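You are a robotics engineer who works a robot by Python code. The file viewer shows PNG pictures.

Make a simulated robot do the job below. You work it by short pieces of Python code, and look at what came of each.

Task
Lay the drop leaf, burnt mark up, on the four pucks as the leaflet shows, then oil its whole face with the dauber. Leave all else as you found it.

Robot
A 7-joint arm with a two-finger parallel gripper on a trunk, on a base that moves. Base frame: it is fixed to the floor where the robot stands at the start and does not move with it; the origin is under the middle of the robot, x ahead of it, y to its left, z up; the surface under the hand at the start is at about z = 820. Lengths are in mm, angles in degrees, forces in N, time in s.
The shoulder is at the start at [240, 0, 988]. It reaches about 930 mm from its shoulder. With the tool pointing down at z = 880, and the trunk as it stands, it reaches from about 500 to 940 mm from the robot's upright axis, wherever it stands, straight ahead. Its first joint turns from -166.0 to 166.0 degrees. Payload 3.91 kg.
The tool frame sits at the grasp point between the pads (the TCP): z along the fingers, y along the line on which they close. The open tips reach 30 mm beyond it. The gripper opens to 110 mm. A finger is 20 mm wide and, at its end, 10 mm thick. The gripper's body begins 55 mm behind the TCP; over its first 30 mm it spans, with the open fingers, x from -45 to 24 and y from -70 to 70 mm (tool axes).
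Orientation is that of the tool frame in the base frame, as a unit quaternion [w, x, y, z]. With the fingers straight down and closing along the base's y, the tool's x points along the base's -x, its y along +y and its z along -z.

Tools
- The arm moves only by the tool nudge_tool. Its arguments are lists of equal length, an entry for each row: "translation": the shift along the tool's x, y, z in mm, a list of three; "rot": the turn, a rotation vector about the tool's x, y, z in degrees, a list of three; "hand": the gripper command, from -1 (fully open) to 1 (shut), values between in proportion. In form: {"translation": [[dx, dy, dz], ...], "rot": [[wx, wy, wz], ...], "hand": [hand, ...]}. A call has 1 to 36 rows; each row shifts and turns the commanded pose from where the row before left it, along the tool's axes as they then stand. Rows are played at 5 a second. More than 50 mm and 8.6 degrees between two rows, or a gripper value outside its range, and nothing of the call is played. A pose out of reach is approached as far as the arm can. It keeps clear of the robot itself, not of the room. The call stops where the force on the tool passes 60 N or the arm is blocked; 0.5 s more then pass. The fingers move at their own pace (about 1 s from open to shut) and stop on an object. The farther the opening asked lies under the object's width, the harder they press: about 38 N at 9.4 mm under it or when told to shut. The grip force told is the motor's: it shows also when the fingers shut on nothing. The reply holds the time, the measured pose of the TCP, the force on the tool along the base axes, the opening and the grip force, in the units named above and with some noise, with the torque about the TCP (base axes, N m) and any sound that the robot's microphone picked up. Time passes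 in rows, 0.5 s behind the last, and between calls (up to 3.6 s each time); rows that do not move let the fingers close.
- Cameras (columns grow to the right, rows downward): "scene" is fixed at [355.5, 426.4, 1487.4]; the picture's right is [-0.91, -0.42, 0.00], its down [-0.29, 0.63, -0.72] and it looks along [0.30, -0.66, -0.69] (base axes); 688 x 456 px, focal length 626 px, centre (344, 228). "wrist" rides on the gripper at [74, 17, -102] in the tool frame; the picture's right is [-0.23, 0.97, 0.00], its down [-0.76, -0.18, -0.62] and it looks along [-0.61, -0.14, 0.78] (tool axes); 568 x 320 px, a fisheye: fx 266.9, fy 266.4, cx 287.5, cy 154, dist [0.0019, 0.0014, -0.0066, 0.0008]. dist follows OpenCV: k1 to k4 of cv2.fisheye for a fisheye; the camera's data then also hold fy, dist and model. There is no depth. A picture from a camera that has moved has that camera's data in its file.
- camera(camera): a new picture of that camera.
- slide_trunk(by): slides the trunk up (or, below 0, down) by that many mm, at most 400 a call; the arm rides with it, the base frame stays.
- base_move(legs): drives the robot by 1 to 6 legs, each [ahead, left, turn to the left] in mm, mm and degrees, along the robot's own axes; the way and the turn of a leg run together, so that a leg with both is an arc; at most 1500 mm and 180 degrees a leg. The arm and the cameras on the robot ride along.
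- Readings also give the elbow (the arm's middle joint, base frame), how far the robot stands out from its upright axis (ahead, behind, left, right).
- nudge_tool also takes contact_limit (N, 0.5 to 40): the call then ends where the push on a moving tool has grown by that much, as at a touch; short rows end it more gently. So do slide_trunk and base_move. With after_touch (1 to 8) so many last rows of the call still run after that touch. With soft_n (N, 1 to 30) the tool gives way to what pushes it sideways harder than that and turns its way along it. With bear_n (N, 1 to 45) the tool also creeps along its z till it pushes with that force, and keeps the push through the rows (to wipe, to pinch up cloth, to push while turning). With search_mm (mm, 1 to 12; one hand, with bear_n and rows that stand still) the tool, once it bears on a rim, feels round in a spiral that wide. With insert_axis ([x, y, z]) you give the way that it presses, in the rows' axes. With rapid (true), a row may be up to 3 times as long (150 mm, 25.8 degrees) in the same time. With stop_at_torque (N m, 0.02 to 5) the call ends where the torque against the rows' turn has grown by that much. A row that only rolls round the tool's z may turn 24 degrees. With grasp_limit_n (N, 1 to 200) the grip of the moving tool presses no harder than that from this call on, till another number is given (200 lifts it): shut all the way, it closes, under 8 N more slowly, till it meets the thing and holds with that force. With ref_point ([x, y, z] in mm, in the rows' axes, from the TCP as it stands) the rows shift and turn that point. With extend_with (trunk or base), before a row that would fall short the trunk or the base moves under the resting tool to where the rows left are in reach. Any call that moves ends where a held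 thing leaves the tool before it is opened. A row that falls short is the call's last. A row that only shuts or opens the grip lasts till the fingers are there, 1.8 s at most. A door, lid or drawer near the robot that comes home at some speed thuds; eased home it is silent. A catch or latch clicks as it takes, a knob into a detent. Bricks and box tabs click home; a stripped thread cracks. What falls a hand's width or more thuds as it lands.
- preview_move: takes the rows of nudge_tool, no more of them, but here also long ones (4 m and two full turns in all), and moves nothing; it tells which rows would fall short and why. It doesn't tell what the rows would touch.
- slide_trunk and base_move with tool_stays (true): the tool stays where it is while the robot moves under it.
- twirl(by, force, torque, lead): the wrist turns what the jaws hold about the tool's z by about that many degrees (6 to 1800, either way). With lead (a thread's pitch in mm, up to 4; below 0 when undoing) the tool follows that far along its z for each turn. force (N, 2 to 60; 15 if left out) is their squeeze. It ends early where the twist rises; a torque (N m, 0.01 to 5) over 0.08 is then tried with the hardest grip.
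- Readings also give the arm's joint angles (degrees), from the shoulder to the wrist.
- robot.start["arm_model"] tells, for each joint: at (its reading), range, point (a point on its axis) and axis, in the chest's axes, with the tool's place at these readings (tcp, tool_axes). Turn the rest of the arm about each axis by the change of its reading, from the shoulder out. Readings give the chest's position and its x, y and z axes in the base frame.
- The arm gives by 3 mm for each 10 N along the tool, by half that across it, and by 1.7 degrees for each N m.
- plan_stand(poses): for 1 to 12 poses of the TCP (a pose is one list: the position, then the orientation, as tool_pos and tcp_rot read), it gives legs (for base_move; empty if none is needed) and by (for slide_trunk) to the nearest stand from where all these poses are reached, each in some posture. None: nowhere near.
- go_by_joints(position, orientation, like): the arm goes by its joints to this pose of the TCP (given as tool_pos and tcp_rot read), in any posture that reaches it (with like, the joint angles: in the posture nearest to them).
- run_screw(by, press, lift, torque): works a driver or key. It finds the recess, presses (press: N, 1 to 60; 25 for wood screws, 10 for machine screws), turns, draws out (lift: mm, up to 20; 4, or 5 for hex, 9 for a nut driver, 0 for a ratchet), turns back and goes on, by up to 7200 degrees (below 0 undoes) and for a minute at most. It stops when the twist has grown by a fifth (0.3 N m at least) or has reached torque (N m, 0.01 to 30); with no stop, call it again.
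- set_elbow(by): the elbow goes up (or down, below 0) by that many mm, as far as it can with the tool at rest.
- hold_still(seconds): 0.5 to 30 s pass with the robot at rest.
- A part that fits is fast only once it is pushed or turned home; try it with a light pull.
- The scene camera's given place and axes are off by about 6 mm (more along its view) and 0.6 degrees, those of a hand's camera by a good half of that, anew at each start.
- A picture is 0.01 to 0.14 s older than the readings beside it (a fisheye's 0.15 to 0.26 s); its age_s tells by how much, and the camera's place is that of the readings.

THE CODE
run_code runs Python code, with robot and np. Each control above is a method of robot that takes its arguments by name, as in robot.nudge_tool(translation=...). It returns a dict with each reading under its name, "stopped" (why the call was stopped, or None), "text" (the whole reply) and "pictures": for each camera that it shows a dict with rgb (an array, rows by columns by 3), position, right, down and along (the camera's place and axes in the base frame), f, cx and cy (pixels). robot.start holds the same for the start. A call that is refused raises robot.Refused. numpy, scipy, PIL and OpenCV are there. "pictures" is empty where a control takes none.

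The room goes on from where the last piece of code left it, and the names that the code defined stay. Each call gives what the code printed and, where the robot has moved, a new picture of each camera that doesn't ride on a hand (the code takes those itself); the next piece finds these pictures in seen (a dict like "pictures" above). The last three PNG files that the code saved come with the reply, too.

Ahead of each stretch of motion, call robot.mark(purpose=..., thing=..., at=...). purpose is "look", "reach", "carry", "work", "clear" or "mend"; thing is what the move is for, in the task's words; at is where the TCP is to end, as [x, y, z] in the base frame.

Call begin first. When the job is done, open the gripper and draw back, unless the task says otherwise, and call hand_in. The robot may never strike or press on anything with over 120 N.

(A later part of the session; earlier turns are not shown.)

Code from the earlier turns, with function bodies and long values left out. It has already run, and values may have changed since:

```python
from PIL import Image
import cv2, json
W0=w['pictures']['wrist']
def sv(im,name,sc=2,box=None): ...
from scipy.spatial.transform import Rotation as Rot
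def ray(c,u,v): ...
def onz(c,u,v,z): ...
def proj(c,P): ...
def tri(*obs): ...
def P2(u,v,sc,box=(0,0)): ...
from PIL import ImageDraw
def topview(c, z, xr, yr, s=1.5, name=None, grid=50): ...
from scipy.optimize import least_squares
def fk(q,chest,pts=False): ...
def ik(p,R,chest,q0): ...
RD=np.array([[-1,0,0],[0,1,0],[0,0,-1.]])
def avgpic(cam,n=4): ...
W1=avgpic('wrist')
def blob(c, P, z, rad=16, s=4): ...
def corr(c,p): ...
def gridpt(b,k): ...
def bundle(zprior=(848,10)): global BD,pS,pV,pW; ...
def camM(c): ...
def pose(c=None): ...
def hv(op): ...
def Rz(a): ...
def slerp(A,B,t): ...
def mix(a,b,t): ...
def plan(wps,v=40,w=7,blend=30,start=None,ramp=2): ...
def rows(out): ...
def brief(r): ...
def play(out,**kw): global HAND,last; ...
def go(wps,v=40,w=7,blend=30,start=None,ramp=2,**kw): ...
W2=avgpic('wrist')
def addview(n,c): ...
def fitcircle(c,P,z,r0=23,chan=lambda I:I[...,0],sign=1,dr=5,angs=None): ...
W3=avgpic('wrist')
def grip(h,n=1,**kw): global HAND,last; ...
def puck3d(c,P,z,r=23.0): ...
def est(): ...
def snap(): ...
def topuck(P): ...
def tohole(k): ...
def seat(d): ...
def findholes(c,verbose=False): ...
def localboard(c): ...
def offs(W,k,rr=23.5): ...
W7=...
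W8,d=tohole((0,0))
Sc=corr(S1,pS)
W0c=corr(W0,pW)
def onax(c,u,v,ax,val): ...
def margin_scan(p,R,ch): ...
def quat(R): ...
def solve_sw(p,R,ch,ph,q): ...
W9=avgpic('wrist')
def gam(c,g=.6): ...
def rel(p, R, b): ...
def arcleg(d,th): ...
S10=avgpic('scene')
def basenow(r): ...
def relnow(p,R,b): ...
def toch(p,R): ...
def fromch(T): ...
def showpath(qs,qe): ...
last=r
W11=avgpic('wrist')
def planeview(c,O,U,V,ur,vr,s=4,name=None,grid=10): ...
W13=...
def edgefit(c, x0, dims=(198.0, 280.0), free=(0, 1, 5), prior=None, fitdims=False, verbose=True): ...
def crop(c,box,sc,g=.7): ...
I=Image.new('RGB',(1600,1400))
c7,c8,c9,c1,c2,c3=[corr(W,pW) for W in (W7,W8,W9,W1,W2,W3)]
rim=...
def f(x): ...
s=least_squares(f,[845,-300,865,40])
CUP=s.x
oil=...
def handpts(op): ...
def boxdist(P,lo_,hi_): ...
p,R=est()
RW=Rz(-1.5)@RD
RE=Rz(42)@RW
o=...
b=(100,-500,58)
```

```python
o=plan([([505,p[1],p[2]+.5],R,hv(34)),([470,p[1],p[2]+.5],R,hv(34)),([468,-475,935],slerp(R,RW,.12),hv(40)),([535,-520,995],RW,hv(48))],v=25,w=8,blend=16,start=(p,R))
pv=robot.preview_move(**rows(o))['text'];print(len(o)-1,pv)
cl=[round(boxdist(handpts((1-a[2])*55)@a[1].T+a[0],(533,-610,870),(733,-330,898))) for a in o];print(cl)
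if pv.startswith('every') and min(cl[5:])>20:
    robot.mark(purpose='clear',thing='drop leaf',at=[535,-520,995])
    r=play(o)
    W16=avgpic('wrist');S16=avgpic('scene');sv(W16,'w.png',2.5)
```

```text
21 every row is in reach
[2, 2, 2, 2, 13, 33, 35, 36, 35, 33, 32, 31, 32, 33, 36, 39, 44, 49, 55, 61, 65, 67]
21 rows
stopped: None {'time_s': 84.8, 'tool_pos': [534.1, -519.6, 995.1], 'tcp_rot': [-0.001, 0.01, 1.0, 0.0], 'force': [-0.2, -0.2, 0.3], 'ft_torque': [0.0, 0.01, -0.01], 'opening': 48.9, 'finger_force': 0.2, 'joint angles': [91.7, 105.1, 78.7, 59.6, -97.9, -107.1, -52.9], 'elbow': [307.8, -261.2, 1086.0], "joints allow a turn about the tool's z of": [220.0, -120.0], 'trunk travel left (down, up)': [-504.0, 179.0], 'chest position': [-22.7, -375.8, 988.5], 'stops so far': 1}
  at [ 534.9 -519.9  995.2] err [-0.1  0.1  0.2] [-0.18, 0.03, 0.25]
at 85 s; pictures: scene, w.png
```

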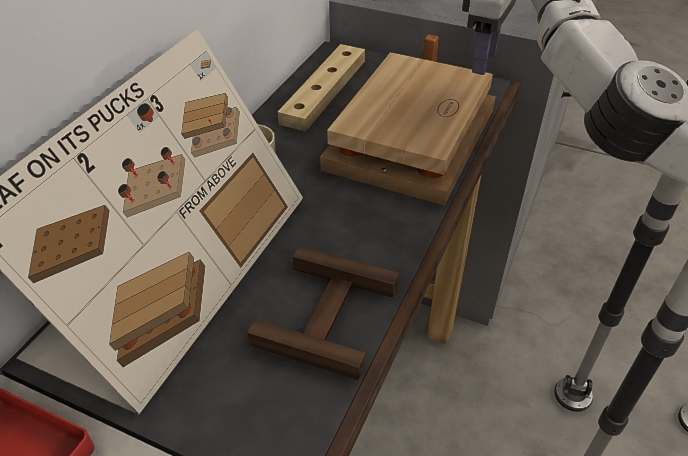

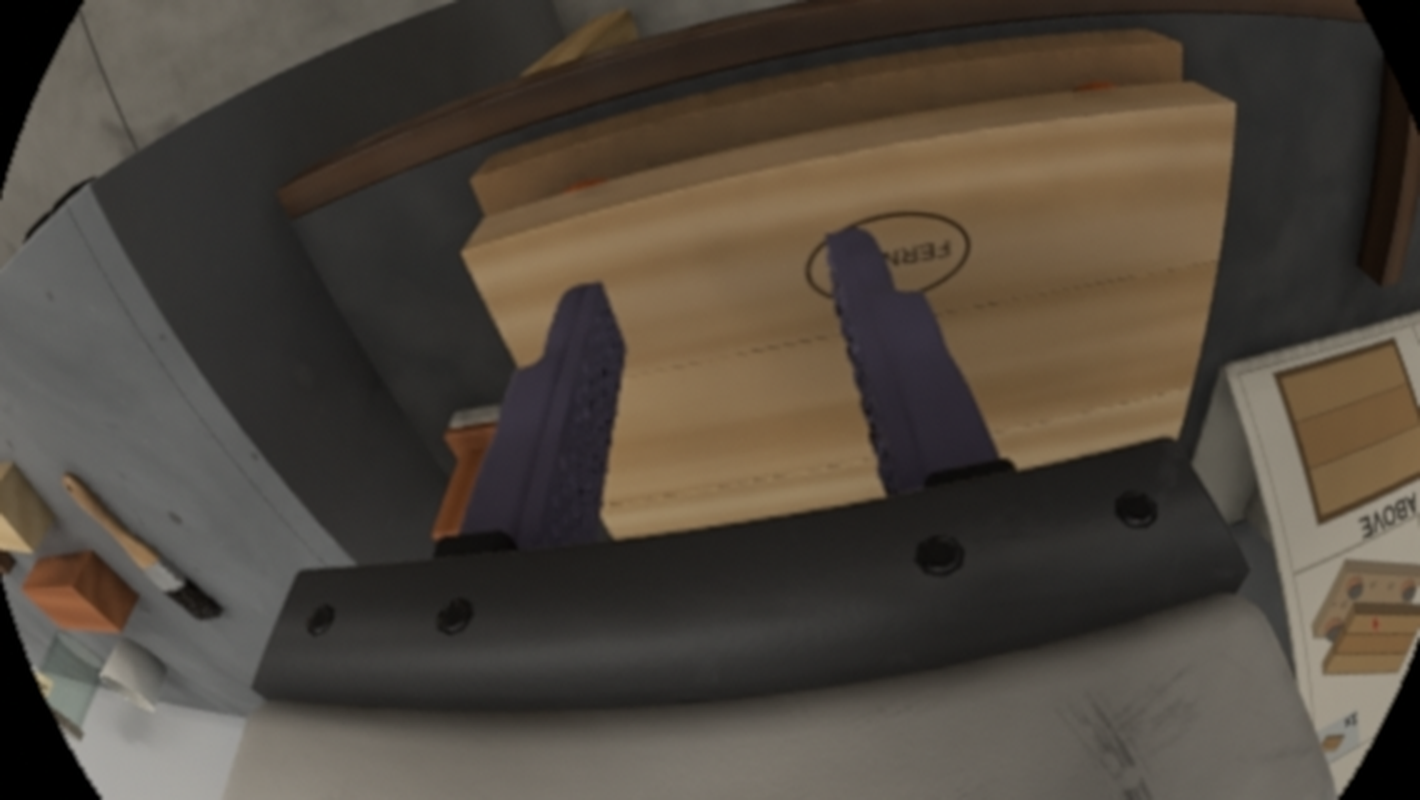

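```python
def leafedges(c,z=898,C=(633,-470),sides='NFLR'):
    im=np.asarray(c['rgb']).astype(np.float32)[...,0];out={}
    for s,(n,h,t,w) in dict(N=((-1,0),100,(0,1),130),F=((1,0),100,(0,1),130),L=((0,1),140,(1,0),90),R=((0,-1),140,(1,0),90)).items():
        if s not in sides: continue
        n=np.array(n);t=np.array(t);res=[]
        for a in np.linspace(-w,w,7):
            rr=np.arange(h-6,h+6,.1);val=0
            for da in np.linspace(-6,6,7):
                uv=proj(c,np.c_[np.array(C)+(a+da)*t+rr[:,None]*n,np.full(len(rr),z)]).astype(np.float32)
                val=val+cv2.remap(im,uv[None,:,0],uv[None,:,1],cv2.INTER_CUBIC)[0]
            g=np.convolve(-np.gradient(val),np.ones(9)/9,'same');res.append(float((np.array(C)+rr[np.argmax(g)]*n)@abs(n)))
        out[s]=np.array(res);print(s,out[s])
    return out
leafedges(corr(S16,pS));leafedges(corr(W16,pW),sides='NLR')
bn=basenow(last);d=Rz(-bn[2])@np.array([85-bn[0],-510-bn[1],0])
robot.mark(purpose='reach',thing='dauber',at=[678,-690,880])
r=robot.base_move(legs=[arcleg(d,float(40-bn[2]))],tool_stays=True);last=r;print(r['text'])
```

```text
N [532.  534.1 533.9 533.7 533.5 533.6 533.5]
F [735.  734.9 734.7 734.6 734.5 734.4 734.3]
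L [-331.8 -331.3 -331.5 -331.3 -331.2 -331.1 -331.3]
R [-613.6 -613.4 -613.6 -613.1 -613.3 -613.2 -613.2]
N [534.3 534.2 534.2 534.2 534.2 534.2 534.1]
L [-327.4 -327.5 -327.4 -327.5 -327.5 -327.4 -326.2]
R [-613.4 -613.4 -607.3 -605.1 -607.2 -613.4 -612.9]
time_s: 93.4
tool_pos: [533.4, -506.9, 994.2]
tcp_rot: [0.0, -0.002, 1.0, 0.003]
force: [-1.0, 0.3, 0.2]
ft_torque: [0.03, 0.01, 0.0]
opening: 48.9
finger_force: 0.0
joint angles: [8.8, 96.3, 55.2, 128.1, -118.2, -112.5, -103.2]
elbow: [578.7, -181.6, 1048.6]
trunk travel left (down, up): [-503.0, 179.0]
robot x, y, heading: [81.1, -506.8, 41.5]
stands out: [653.0, 340.0, 340.0, 356.0]
chest position: [188.6, -416.4, 989.3]
chest axes: [[0.7495, 0.6619, 0.0], [-0.6619, 0.7495, 0.0], [0.0, 0.0, 1.0]]
stops so far: 1
at 93 s; pictures: scene
```

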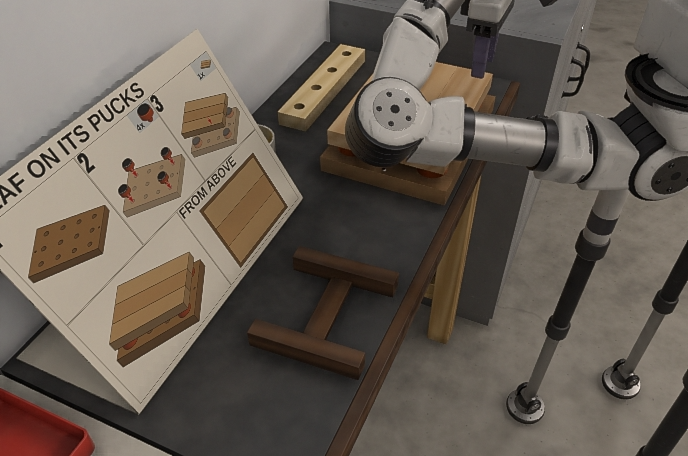

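```python
W17=avgpic('wrist')
r=go([([678,-690,985],RW,hv(48)),([678,-690,945],RW)],v=32,blend=25,start=est())
W18=avgpic('wrist');sv(W18,'w.png',2.5);topview(gam(corr(W18,pW)),902,(640,720),(-740,-640),8,'a.png',10)
```

```text
11 rows
stopped: None {'time_s': 96.0, 'tool_pos': [679.2, -692.2, 945.4], 'tcp_rot': [-0.003, 0.014, 1.0, 0.001], 'force': [0.2, 0.8, 0.5], 'ft_torque': [0.0, -0.02, -0.01], 'opening': 48.9, 'finger_force': 0.0, 'joint angles': [34.4, 105.2, 81.4, 89.1, -105.5, -98.6, -82.7], 'elbow': [612.5, -341.7, 1084.9], "joints allow a turn about the tool's z of": [250.0, -90.0], 'trunk travel left (down, up)': [-503.0, 179.0], 'chest position': [188.7, -416.4, 989.2], 'stops so far': 1}
  at [ 678.8 -692.5  944.1] err [ 0.8 -2.5 -0.9] [0.0, 0.19, -0.17]
at 96 s; pictures: scene, w.png, a.png
```

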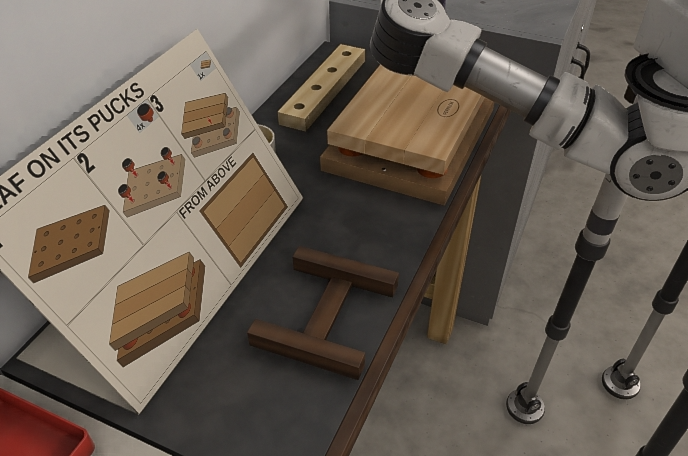

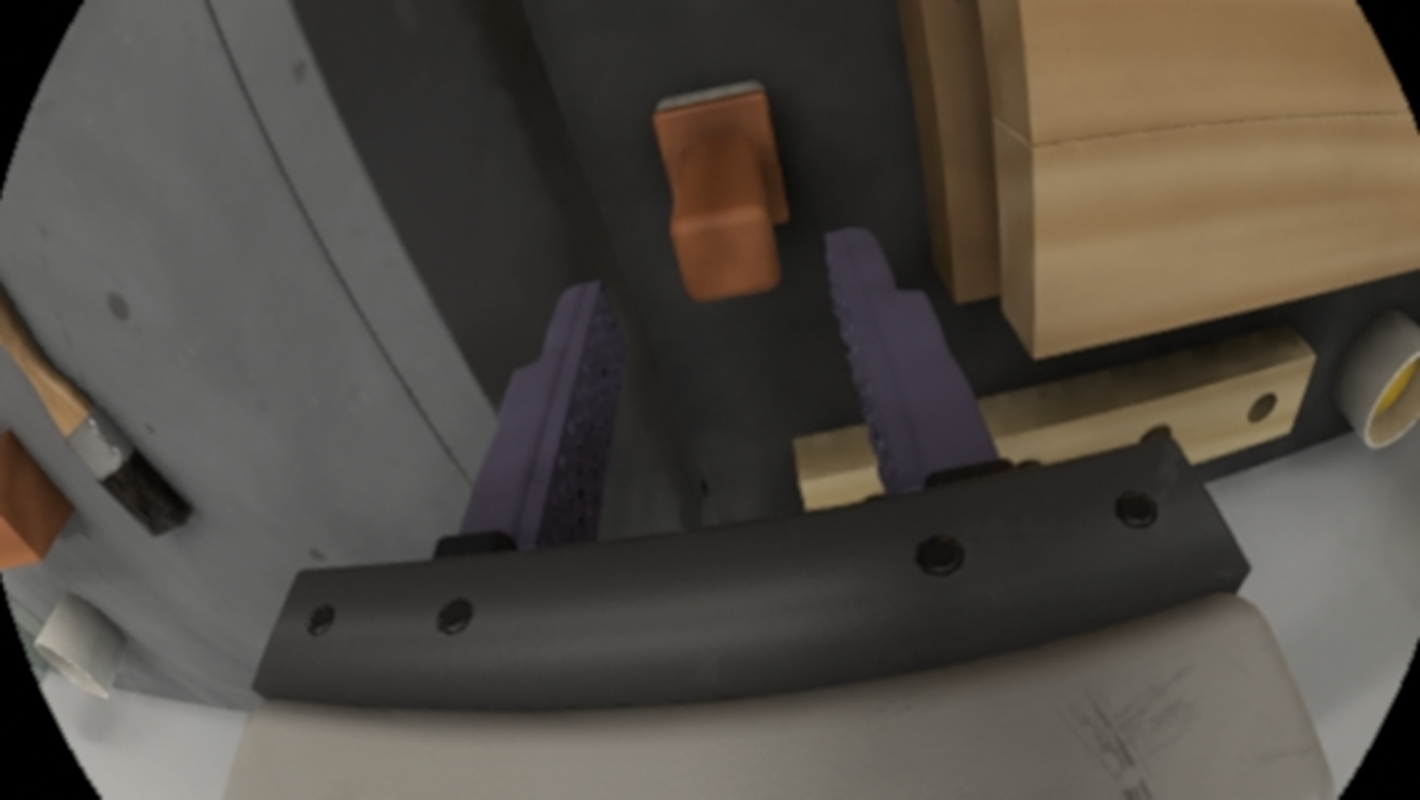

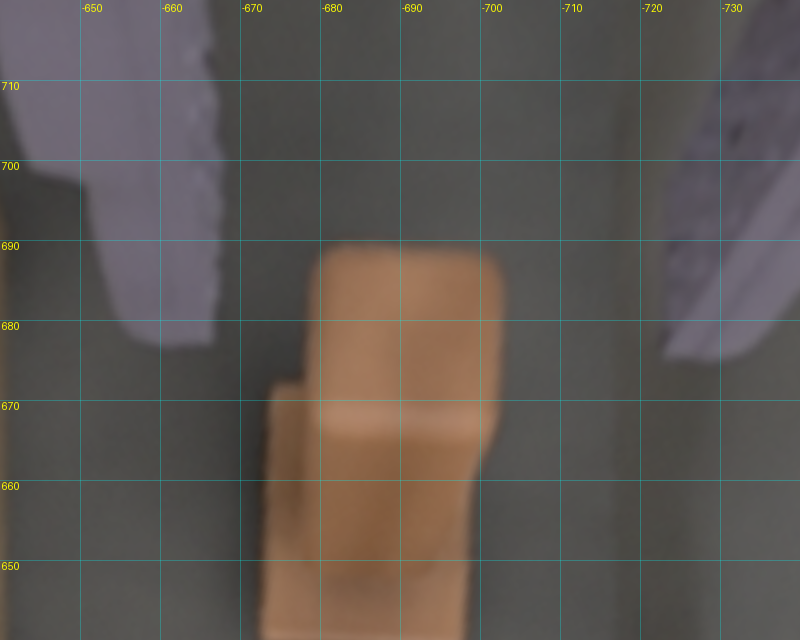

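```python
RW=Rz(-2.3)@RD
robot.mark(purpose='reach',thing='dauber',at=[677.8,-690.7,879.5])
r=go([([677.8,-690.7,930],RW,hv(44)),([677.8,-690.7,879.5],RW,hv(38))],v=22,blend=8)
grip(1.)
PD,RDb=est();print(PD)
W19=avgpic('wrist');sv(W19,'w.png',2.5);topview(gam(corr(W19,pW)),820,(630,730),(-740,-640),8,'a.png',10)
```

```text
5 rows
stopped: None {'time_s': 97.4, 'tool_pos': [677.6, -688.6, 880.5], 'tcp_rot': [0.001, 0.019, 1.0, -0.002], 'force': [0.3, 0.0, -0.2], 'ft_torque': [0.0, 0.0, 0.0], 'opening': 37.8, 'finger_force': 0.0, 'joint angles': [32.9, 100.3, 85.5, 93.8, -100.5, -93.4, -83.8], 'elbow': [618.5, -333.3, 1055.6], "joints allow a turn about the tool's z of": [250.0, -90.0], 'trunk travel left (down, up)': [-503.0, 179.0], 'chest position': [188.7, -416.4, 989.3], 'stops so far': 1}
  at [ 678.7 -687.6  880. ] err [0.9 3.1 0.5] [-0.3, -0.36, 0.14]
stopped: None {'time_s': 98.6, 'tool_pos': [677.5, -688.6, 880.6], 'tcp_rot': [0.001, 0.019, 1.0, -0.002], 'force': [-0.9, -0.6, 0.5], 'mean force': [-0.04, 0.08, 0.17], 'ft_torque': [0.02, 0.0, -0.01], 'opening': 23.1, 'finger_force': 37.9, 'joint angles': [32.9, 100.3, 85.5, 93.8, -100.5, -93.5, -83.8], 'elbow': [618.5, -333.3, 1055.6], "joints allow a turn about the tool's z of": [250.0, -90.0], 'trunk travel left (down, up)': [-503.0, 179.0], 'chest position': [188.7, -416.4, 989.3], 'stops so far': 1}
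[ 678.  -688.1  880.3]
at 99 s; pictures: scene, w.png, a.png
```

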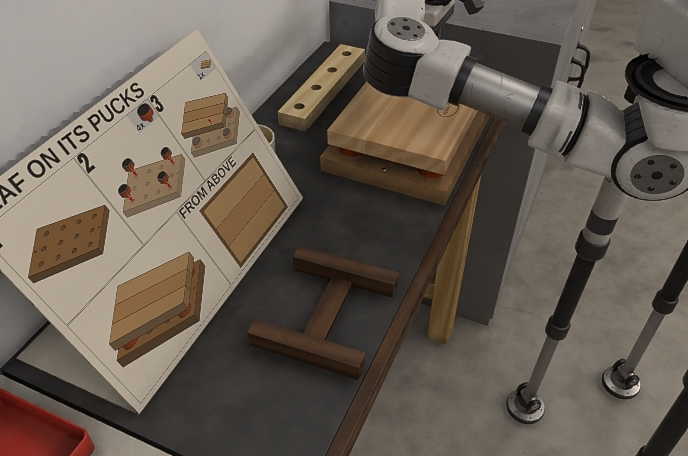

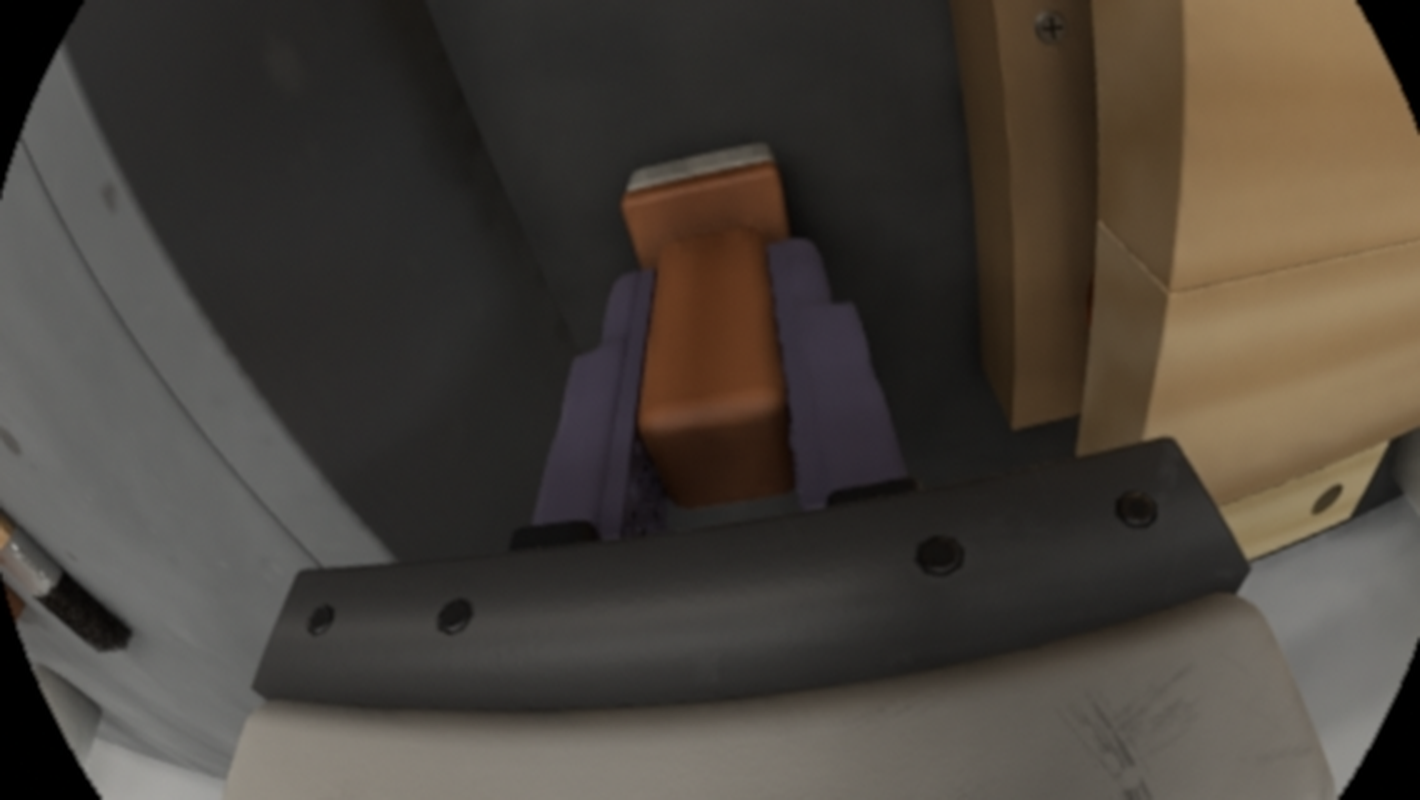

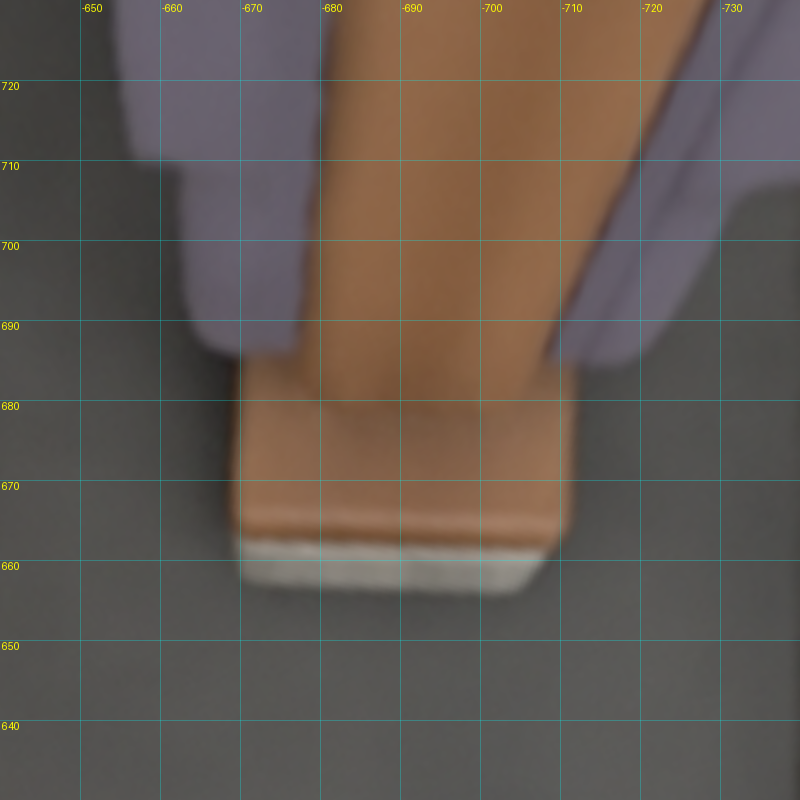

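```python
RC=Rot.from_euler('x',5,degrees=True).as_matrix()@RD
def tcpfor(pad,R): return np.array(pad,float)-60.3*R[:,2]
CX,CY=867.3,-308.0
robot.mark(purpose='carry',thing='dauber',at=tcpfor([CX,CY,875],RC).tolist())
o=plan([([685,-685,985],RW),([830,-400,985],RC),(tcpfor([CX,CY-3,905],RC),RC),(tcpfor([CX,CY,875],RC),RC)],v=38,blend=35,start=est())
print(robot.preview_move(**rows(o))['text'])
r=play(o)
W20=avgpic('wrist');sv(W20,'w.png',2.5);topview(gam(corr(W20,pW)),861,(810,930),(-370,-230),7,'a.png',10)
```

```text
every row is in reach
16 rows
stopped: None {'time_s': 102.2, 'tool_pos': [867.5, -313.4, 937.0], 'tcp_rot': [-0.001, -0.002, 0.999, 0.046], 'force': [-0.6, -0.4, -0.4], 'ft_torque': [0.0, 0.01, 0.01], 'opening': 23.1, 'finger_force': 38.3, 'joint angles': [2.9, 101.7, 81.8, 71.9, -94.3, -104.4, -34.1], 'elbow': [562.4, -158.3, 1067.8], "joints allow a turn about the tool's z of": [200.0, -140.0], 'trunk travel left (down, up)': [-503.0, 179.0], 'chest position': [188.7, -416.4, 989.3], 'stops so far': 1}
  at [ 867.9 -313.3  938.6] err [ 0.6 -0.   3.6] [0.35, -0.05, -0.11]
at 102 s; pictures: scene, w.png, a.png
```

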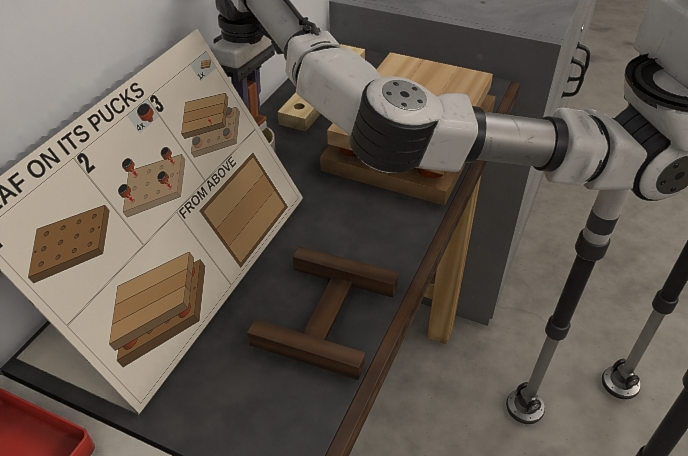

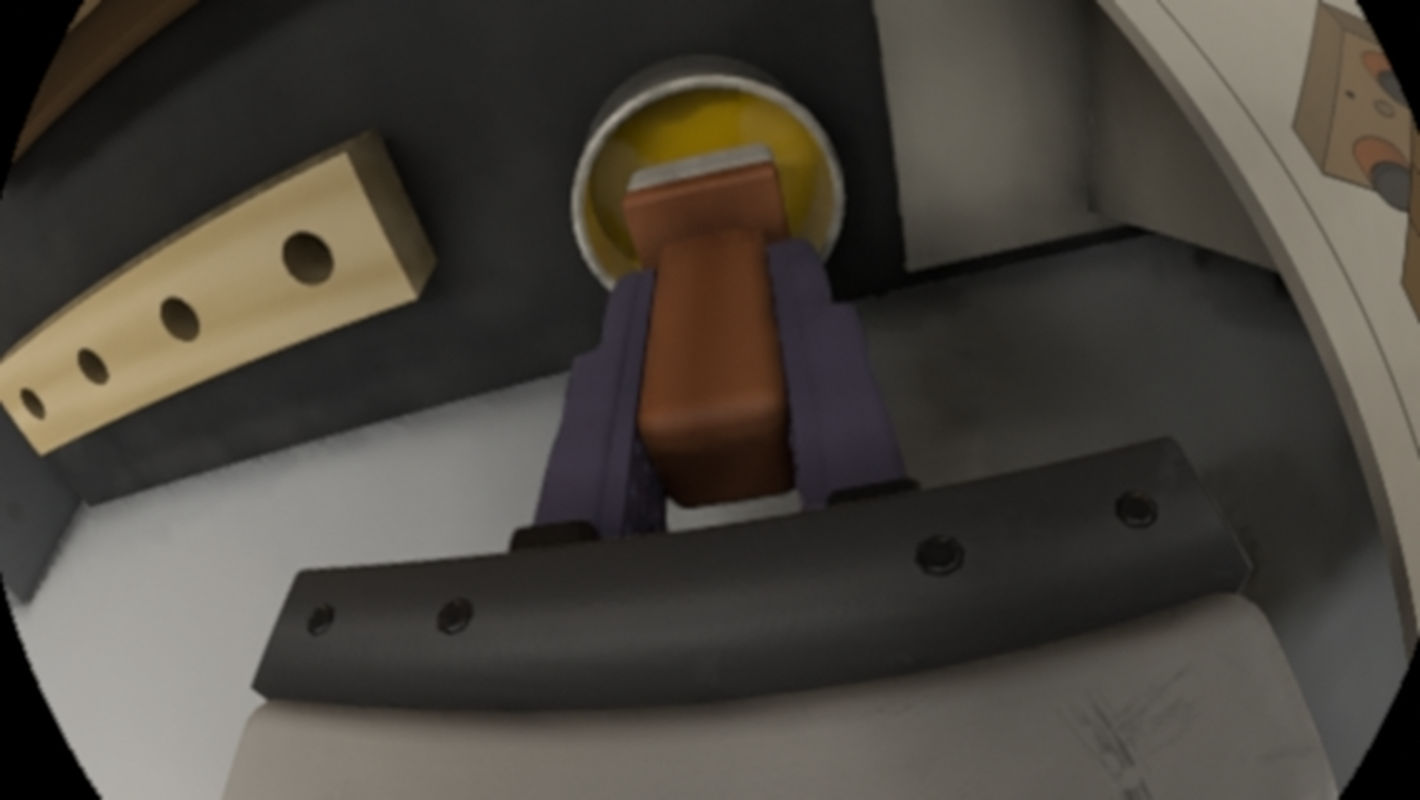

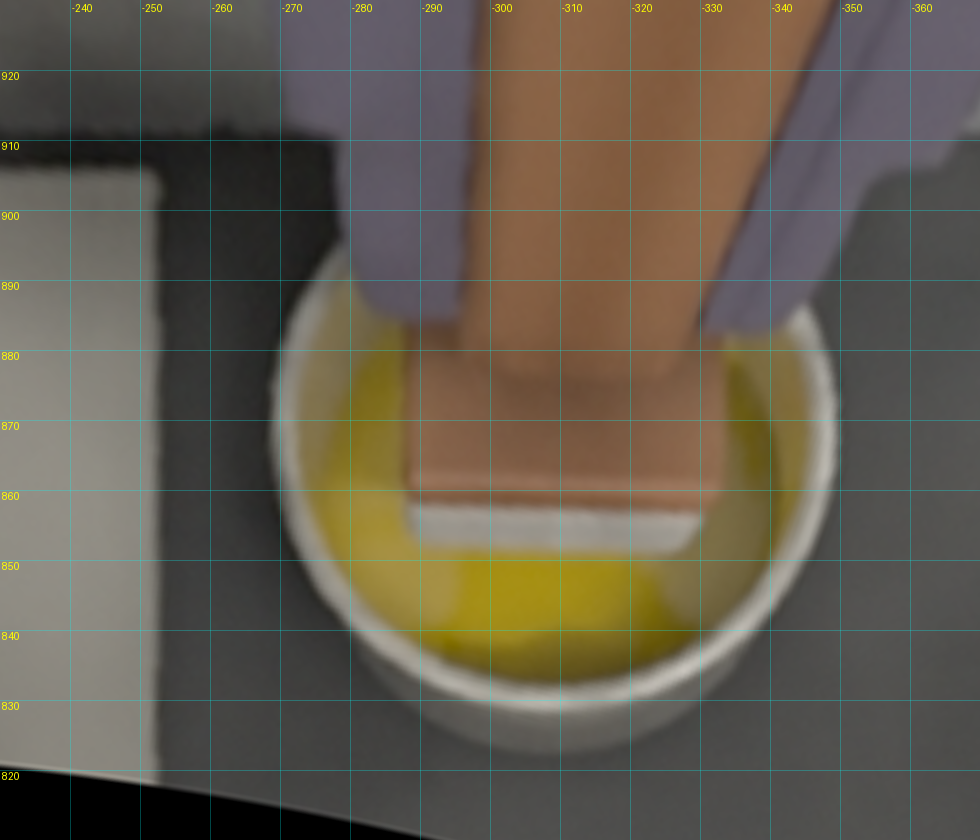

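```python
CX,CY=868.5,-308.0
robot.mark(purpose='work',thing='dauber',at=tcpfor([CX,CY,831],RC).tolist())
o=plan([(tcpfor([CX,CY,831],RC),RC)],v=14,start=est());o+=[o[-1]]*3
r=play(o);W21=avgpic('wrist');sv(W21,'a.png',4,(190,0,390,160))
if r['stopped'] is None:
    o=plan([(tcpfor([CX,CY,868],RC),RC)],v=14,start=o[-1]);o+=[o[-1]]*4
    r=play(o);CMD=o[-1];W22=avgpic('wrist');sv(W22,'b.png',4,(190,0,390,160))
```

```text
9 rows
stopped: None {'time_s': 104.1, 'tool_pos': [867.0, -313.2, 891.0], 'tcp_rot': [0.001, 0.0, 0.999, 0.043], 'force': [-0.4, 0.2, 0.2], 'mean force': [-0.27, -0.07, -0.02], 'ft_torque': [0.01, 0.0, 0.01], 'opening': 23.1, 'finger_force': 37.7, 'joint angles': [1.6, 98.2, 84.2, 75.3, -92.4, -100.4, -35.6], 'elbow': [559.5, -149.6, 1046.0], "joints allow a turn about the tool's z of": [200.0, -140.0], 'trunk travel left (down, up)': [-503.0, 179.0], 'chest position': [188.7, -416.4, 989.5], 'stops so far': 1}
  at [ 868.  -313.5  890.9] err [-0.5 -0.2 -0.2] [-0.16, -0.25, -0.02]
Traceback (most recent call last):
  File "code51", line 7, in <module>
    o=plan([(tcpfor([CX,CY,868],RC),RC)],v=14,start=o[-1]);o+=[o[-1]]*4
  File "code9", line 15, in plan
    p,R=start or pose();W=[(p,R,HAND)]
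    ^^^
ValueError: too many values to unpack (expected 2)
at 104 s; pictures: scene, a.png
```

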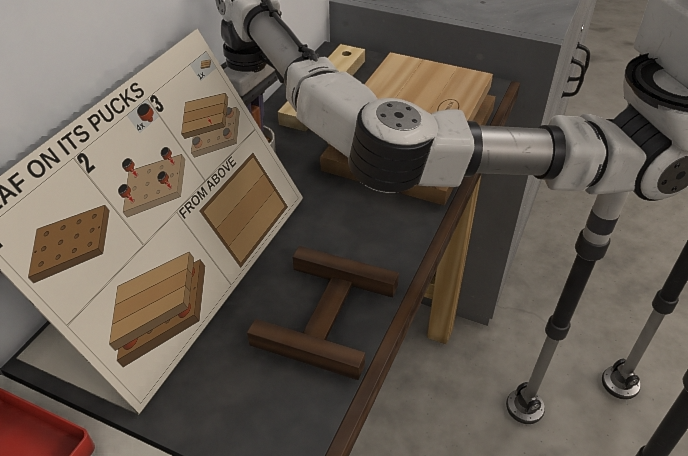

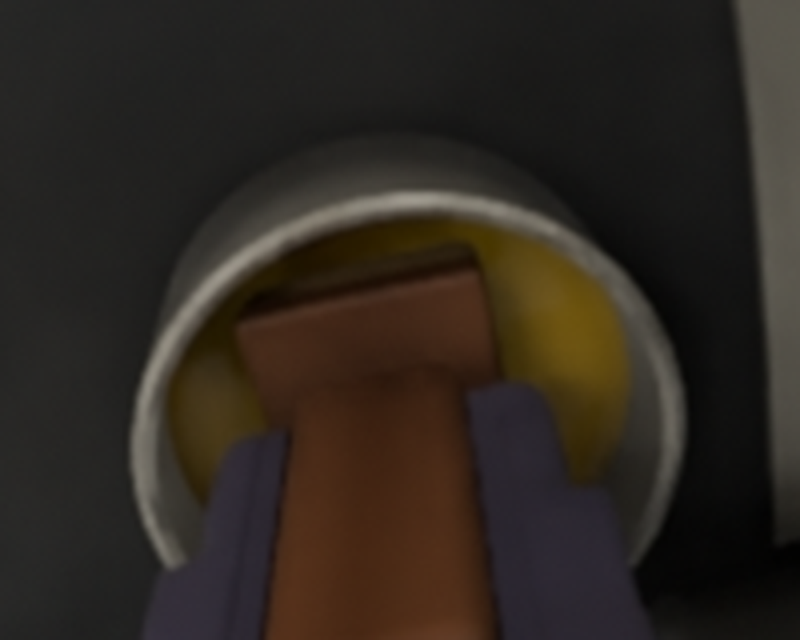

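```python
robot.mark(purpose='work',thing='dauber',at=tcpfor([CX,CY,868],RC).tolist())
o=plan([(tcpfor([CX,CY,868],RC),RC)],v=14,start=o[-1][:2]);o+=[o[-1]]*5
r=play(o);CMD=o[-1][:2];W22=avgpic('wrist');sv(gam(W22),'b.png',4,(190,0,390,160))
```

```text
10 rows
stopped: None {'time_s': 106.2, 'tool_pos': [868.0, -313.5, 928.2], 'tcp_rot': [0.001, 0.0, 0.999, 0.043], 'force': [-0.4, -0.6, 0.0], 'mean force': [-0.08, 0.21, -0.25], 'ft_torque': [0.05, -0.01, -0.01], 'opening': 23.1, 'finger_force': 37.7, 'joint angles': [2.6, 100.6, 81.7, 72.6, -93.6, -103.6, -34.4], 'elbow': [556.7, -157.5, 1058.7], "joints allow a turn about the tool's z of": [200.0, -140.0], 'trunk travel left (down, up)': [-503.0, 179.0], 'chest position': [188.7, -416.4, 989.5], 'stops so far': 1}
  at [ 868.8 -313.5  927.4] err [ 0.3 -0.2 -0.7] [-0.17, -0.26, -0.07]
at 106 s; pictures: scene, b.png
```

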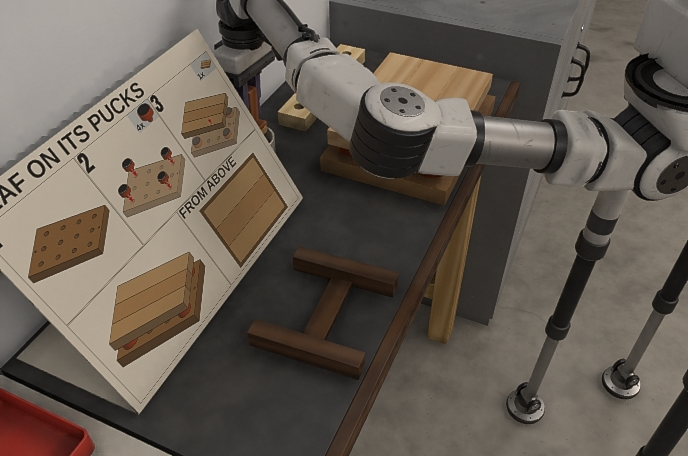

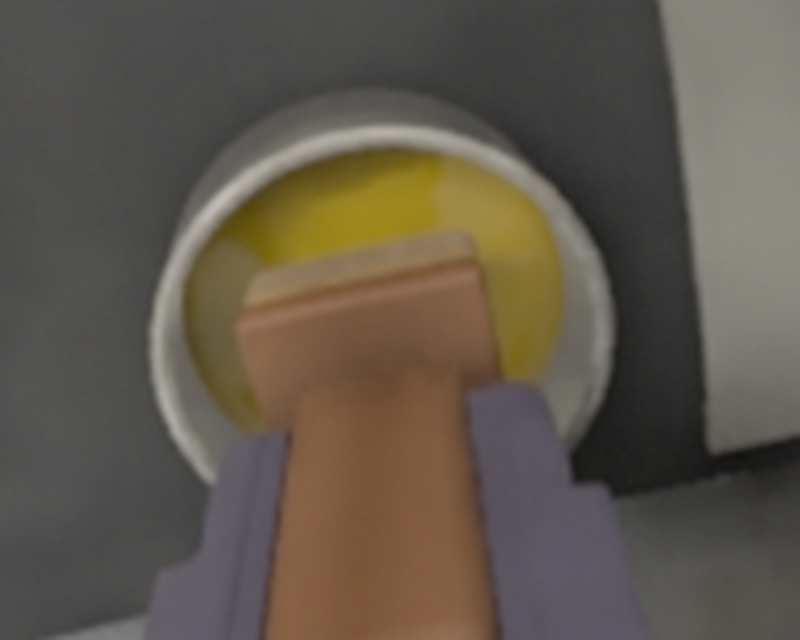

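```python
XL=np.linspace(552,715,6);YL,YR=-344.,-595.;ZT=960.
robot.mark(purpose='carry',thing='dauber',at=[XL[0],YL,ZT])
o=plan([([CX-5,-322,985],RC),([XL[0]+8,YL,985],RD),([XL[0],YL,ZT+3],RD)],v=38,blend=25,start=CMD)
print(robot.preview_move(**rows(o+plan([([XL[0],YR,ZT],RD)],start=o[-1][:2])[1:]))['text'])
r=play(o);CMD=o[-1][:2]
if r['stopped'] is None:
    W23=avgpic('wrist');topview(gam(corr(W23,pW)),899.5,(500,640),(-450,-290),6,'a.png',10)
```

```text
every row is in reach
12 rows
stopped: None {'time_s': 109.0, 'tool_pos': [552.9, -344.4, 963.7], 'tcp_rot': [0.0, 0.002, 1.0, 0.001], 'force': [0.0, -1.1, -1.0], 'ft_torque': [-0.01, -0.02, 0.01], 'opening': 23.1, 'finger_force': 38.3, 'joint angles': [-31.8, 104.0, 61.0, 135.1, -120.7, -99.4, -67.9], 'elbow': [391.9, -28.2, 1091.6], "joints allow a turn about the tool's z of": [240.0, -110.0], 'trunk travel left (down, up)': [-503.0, 179.0], 'chest position': [187.9, -416.5, 988.6], 'stops so far': 1}
  at [ 552.6 -343.8  962.6] err [ 0.6  0.2 -0.4] [0.13, -0.04, -0.21]
at 109 s; pictures: scene, a.png
```

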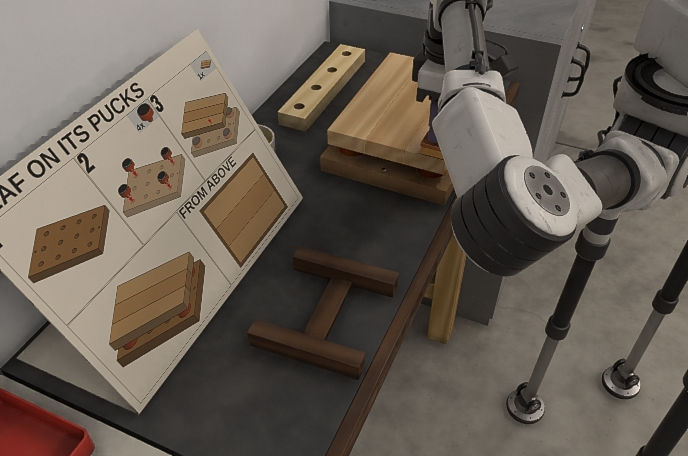

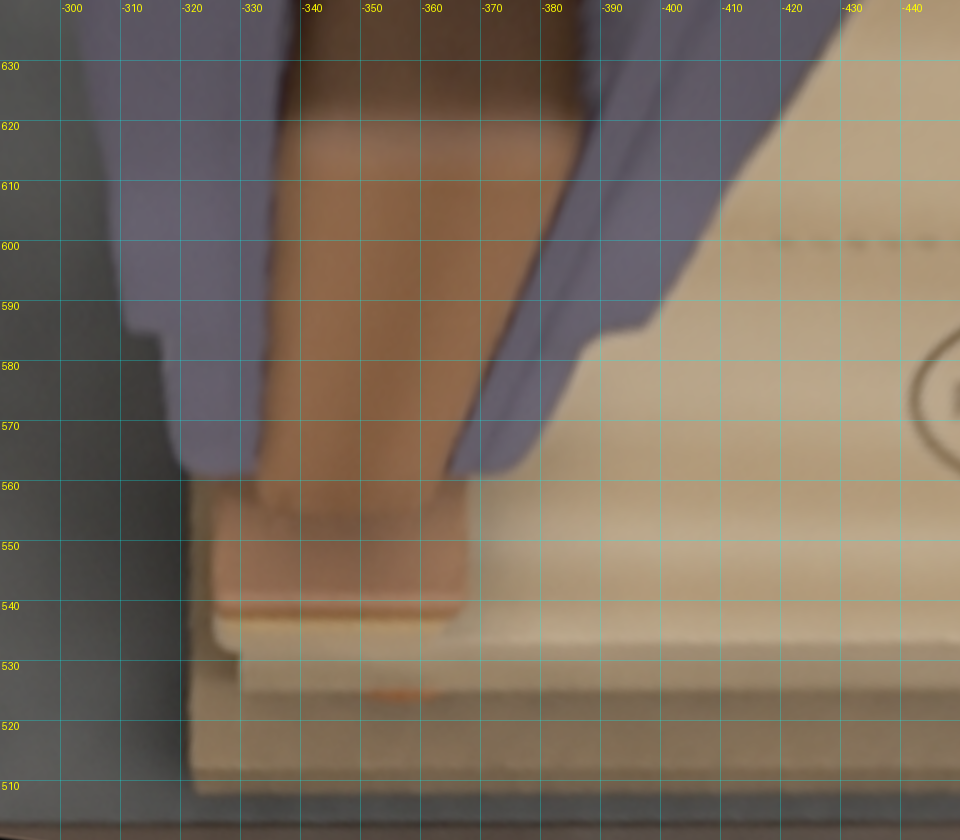

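```python
XL=np.linspace(551,715,6)
robot.mark(purpose='work',thing='drop leaf',at=[XL[0],YR,ZT])
s0=(np.array([XL[0],YL,ZT]),RD,1.)
o=[(CMD[0],CMD[1],1.),s0,s0]+plan([([XL[0],YR,ZT],RD)],v=18,start=s0[:2])
r=play(o,bear_n=5);CMD=o[-1][:2];print(r['text'])
W24=avgpic('wrist');S24=avgpic('scene');sv(W24,'w.png',2.5)
def faceviews(W,S,name='a.png'):
    I=Image.new('RGB',(1600,600))
    I.paste(topview(corr(W,pW),899.5,(513,753),(-630,-310),2.5,grid=0),(0,0));I.paste(topview(corr(S,pS),899.5,(513,753),(-630,-310),2.5,grid=0),(800,0));I.save(name)
faceviews(W24,S24)
```

```text
19 rows
stopped: None {'time_s': 113.2, 'tool_pos': [551.2, -594.9, 958.9], 'tcp_rot': [0.001, 0.002, 1.0, 0.001], 'force': [-0.6, 1.8, 5.5], 'ft_torque': [0.02, -0.03, -0.02], 'opening': 23.1, 'finger_force': 38.2, 'joint angles': [13.4, 118.7, 76.0, 120.8, -121.4, -86.6, -95.1], 'elbow': [553.6, -234.7, 1167.7], "joints allow a turn about the tool's z of": [280.0, -80.0], 'trunk travel left (down, up)': [-503.0, 179.0], 'chest position': [187.6, -416.5, 988.6], 'stops so far': 1}
  at [ 551.  -595.3  960.7] err [ 0.  -0.3  0.7] [0.13, -0.17, -0.24]
time_s: 113.2
tool_pos: [551.2, -594.9, 958.9]
tcp_rot: [0.001, 0.002, 1.0, 0.001]
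force: [-0.6, 1.8, 5.5]
ft_torque: [0.02, -0.03, -0.02]
opening: 23.1
finger_force: 38.2
joint angles: [13.4, 118.7, 76.0, 120.8, -121.4, -86.6, -95.1]
elbow: [553.6, -234.7, 1167.7]
joints allow a turn about the tool's z of: [280.0, -80.0]
trunk travel left (down, up): [-503.0, 179.0]
robot x, y, heading: [81.1, -506.8, 41.6]
stands out: [613.0, 340.0, 340.0, 432.0]
chest position: [187.6, -416.5, 988.6]
chest axes: [[0.7495, 0.662, 0.0002], [-0.662, 0.7495, -0.0002], [-0.0003, 0.0001, 1.0]]
stops so far: 1
at 115 s; pictures: scene, w.png, a.png
```

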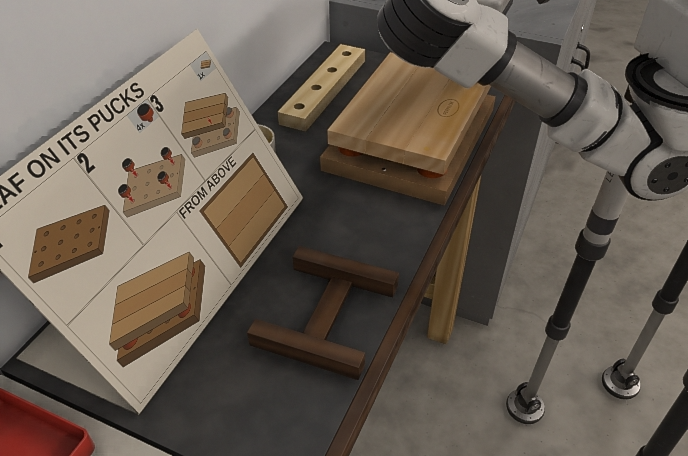

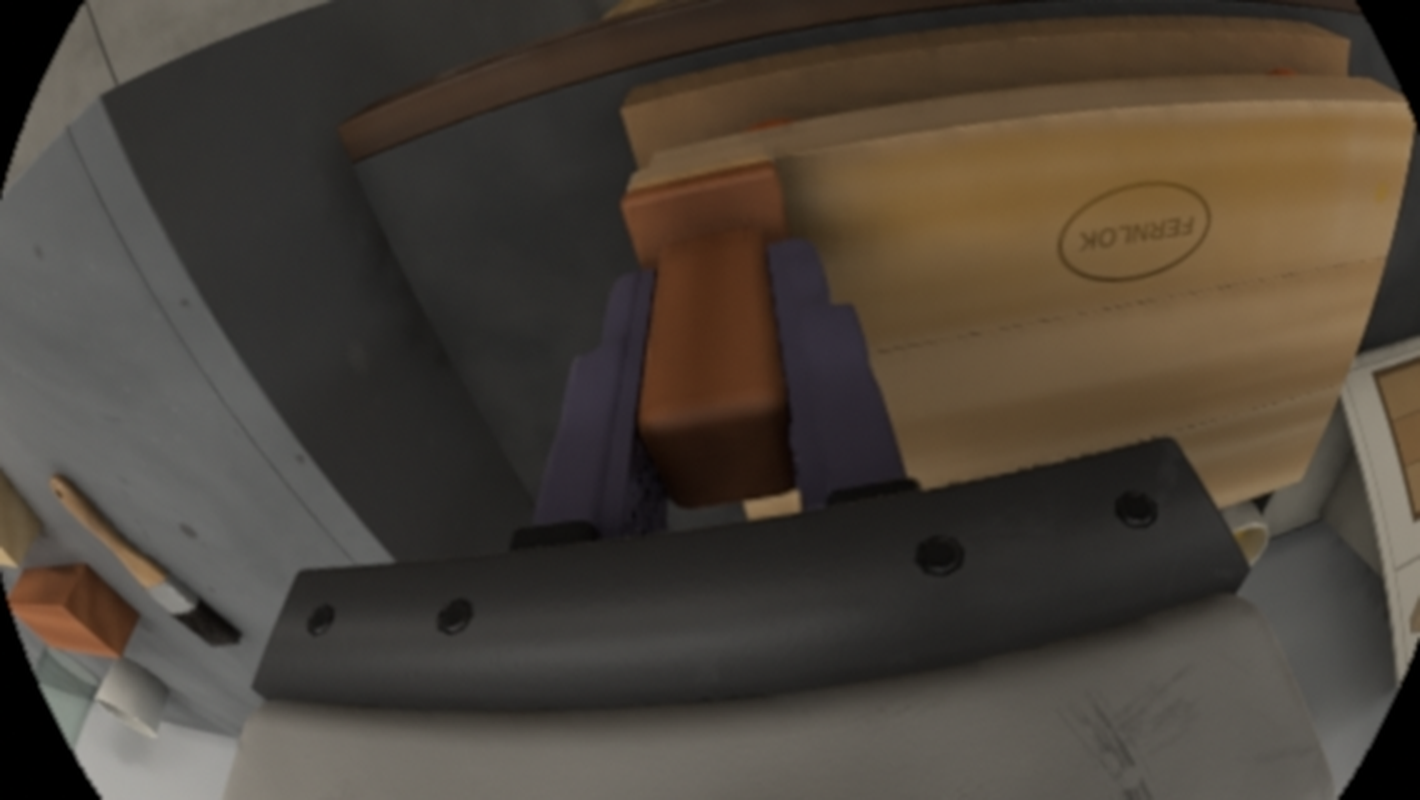

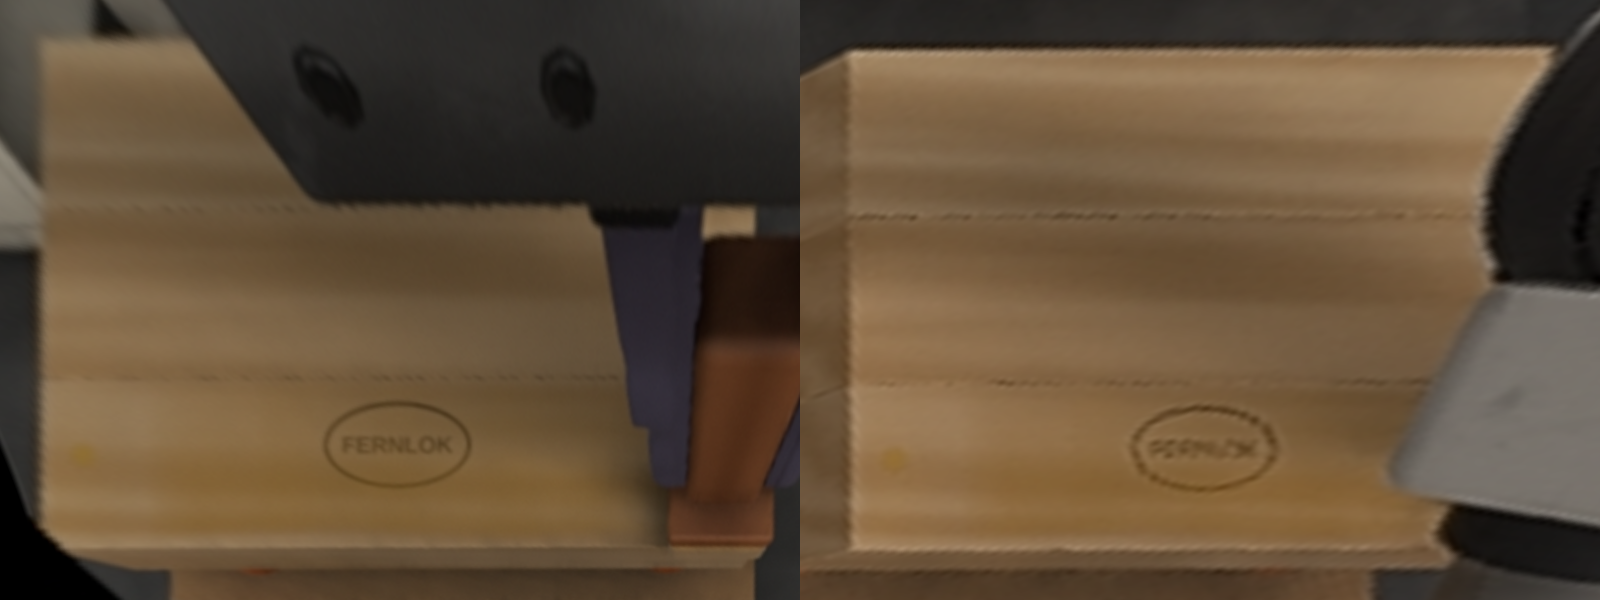

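```python
def face(c,p,s=2.5): return cv2.GaussianBlur(np.asarray(topview(corr(c,p),899.5,(513,753),(-630,-310),s,grid=0)).astype(np.float32),(0,0),1.5)+1
def yel(F): return np.log(F[...,1]/F[...,2])
DRY=face(S16,pS)
def tint(S,name='a.png',top=.4):
    T=yel(face(S,pS))-yel(DRY)
    im=cv2.applyColorMap(np.clip((T+.05)/(top+.05)*255,0,255).astype(np.uint8),cv2.COLORMAP_VIRIDIS)[...,::-1]
    I=Image.fromarray(im.copy());d=ImageDraw.Draw(I);d.rectangle([(-310+329.5)*2.5,(753-733.5)*2.5,(-310+609.5)*2.5,(753-533.5)*2.5],outline=(255,0,0))
    I.resize((1200,900)).save(name);return T
def prof(T,x):
    i=int((753-x)*2.5);return [round(float(T[i-10:i+10,int((-310-y)*2.5)-8:int((-310-y)*2.5)+8].mean()),2) for y in range(-336,-610,-20)]
T=tint(S24);print(prof(T,550));print(prof(T,620))
F=face(W24,pW);Y=yel(F)-1.2*np.log(F[...,0]/F[...,1]);Image.fromarray(cv2.applyColorMap(np.clip((Y-.0)/.6*255,0,255).astype(np.uint8),cv2.COLORMAP_VIRIDIS)[...,::-1].copy()).save('b.png')
```

```text
[0.04, 0.07, 0.08, 0.2, 0.21, 0.22, 0.21, 0.23, 0.21, 0.24, 0.21, 0.13, -0.02, -0.19]
[-0.01, 0.0, -0.0, -0.0, -0.01, -0.0, -0.0, -0.0, 0.0, 0.0, 0.0, 0.01, -0.2, -0.29]
at 115 s; pictures: a.png, b.png
```

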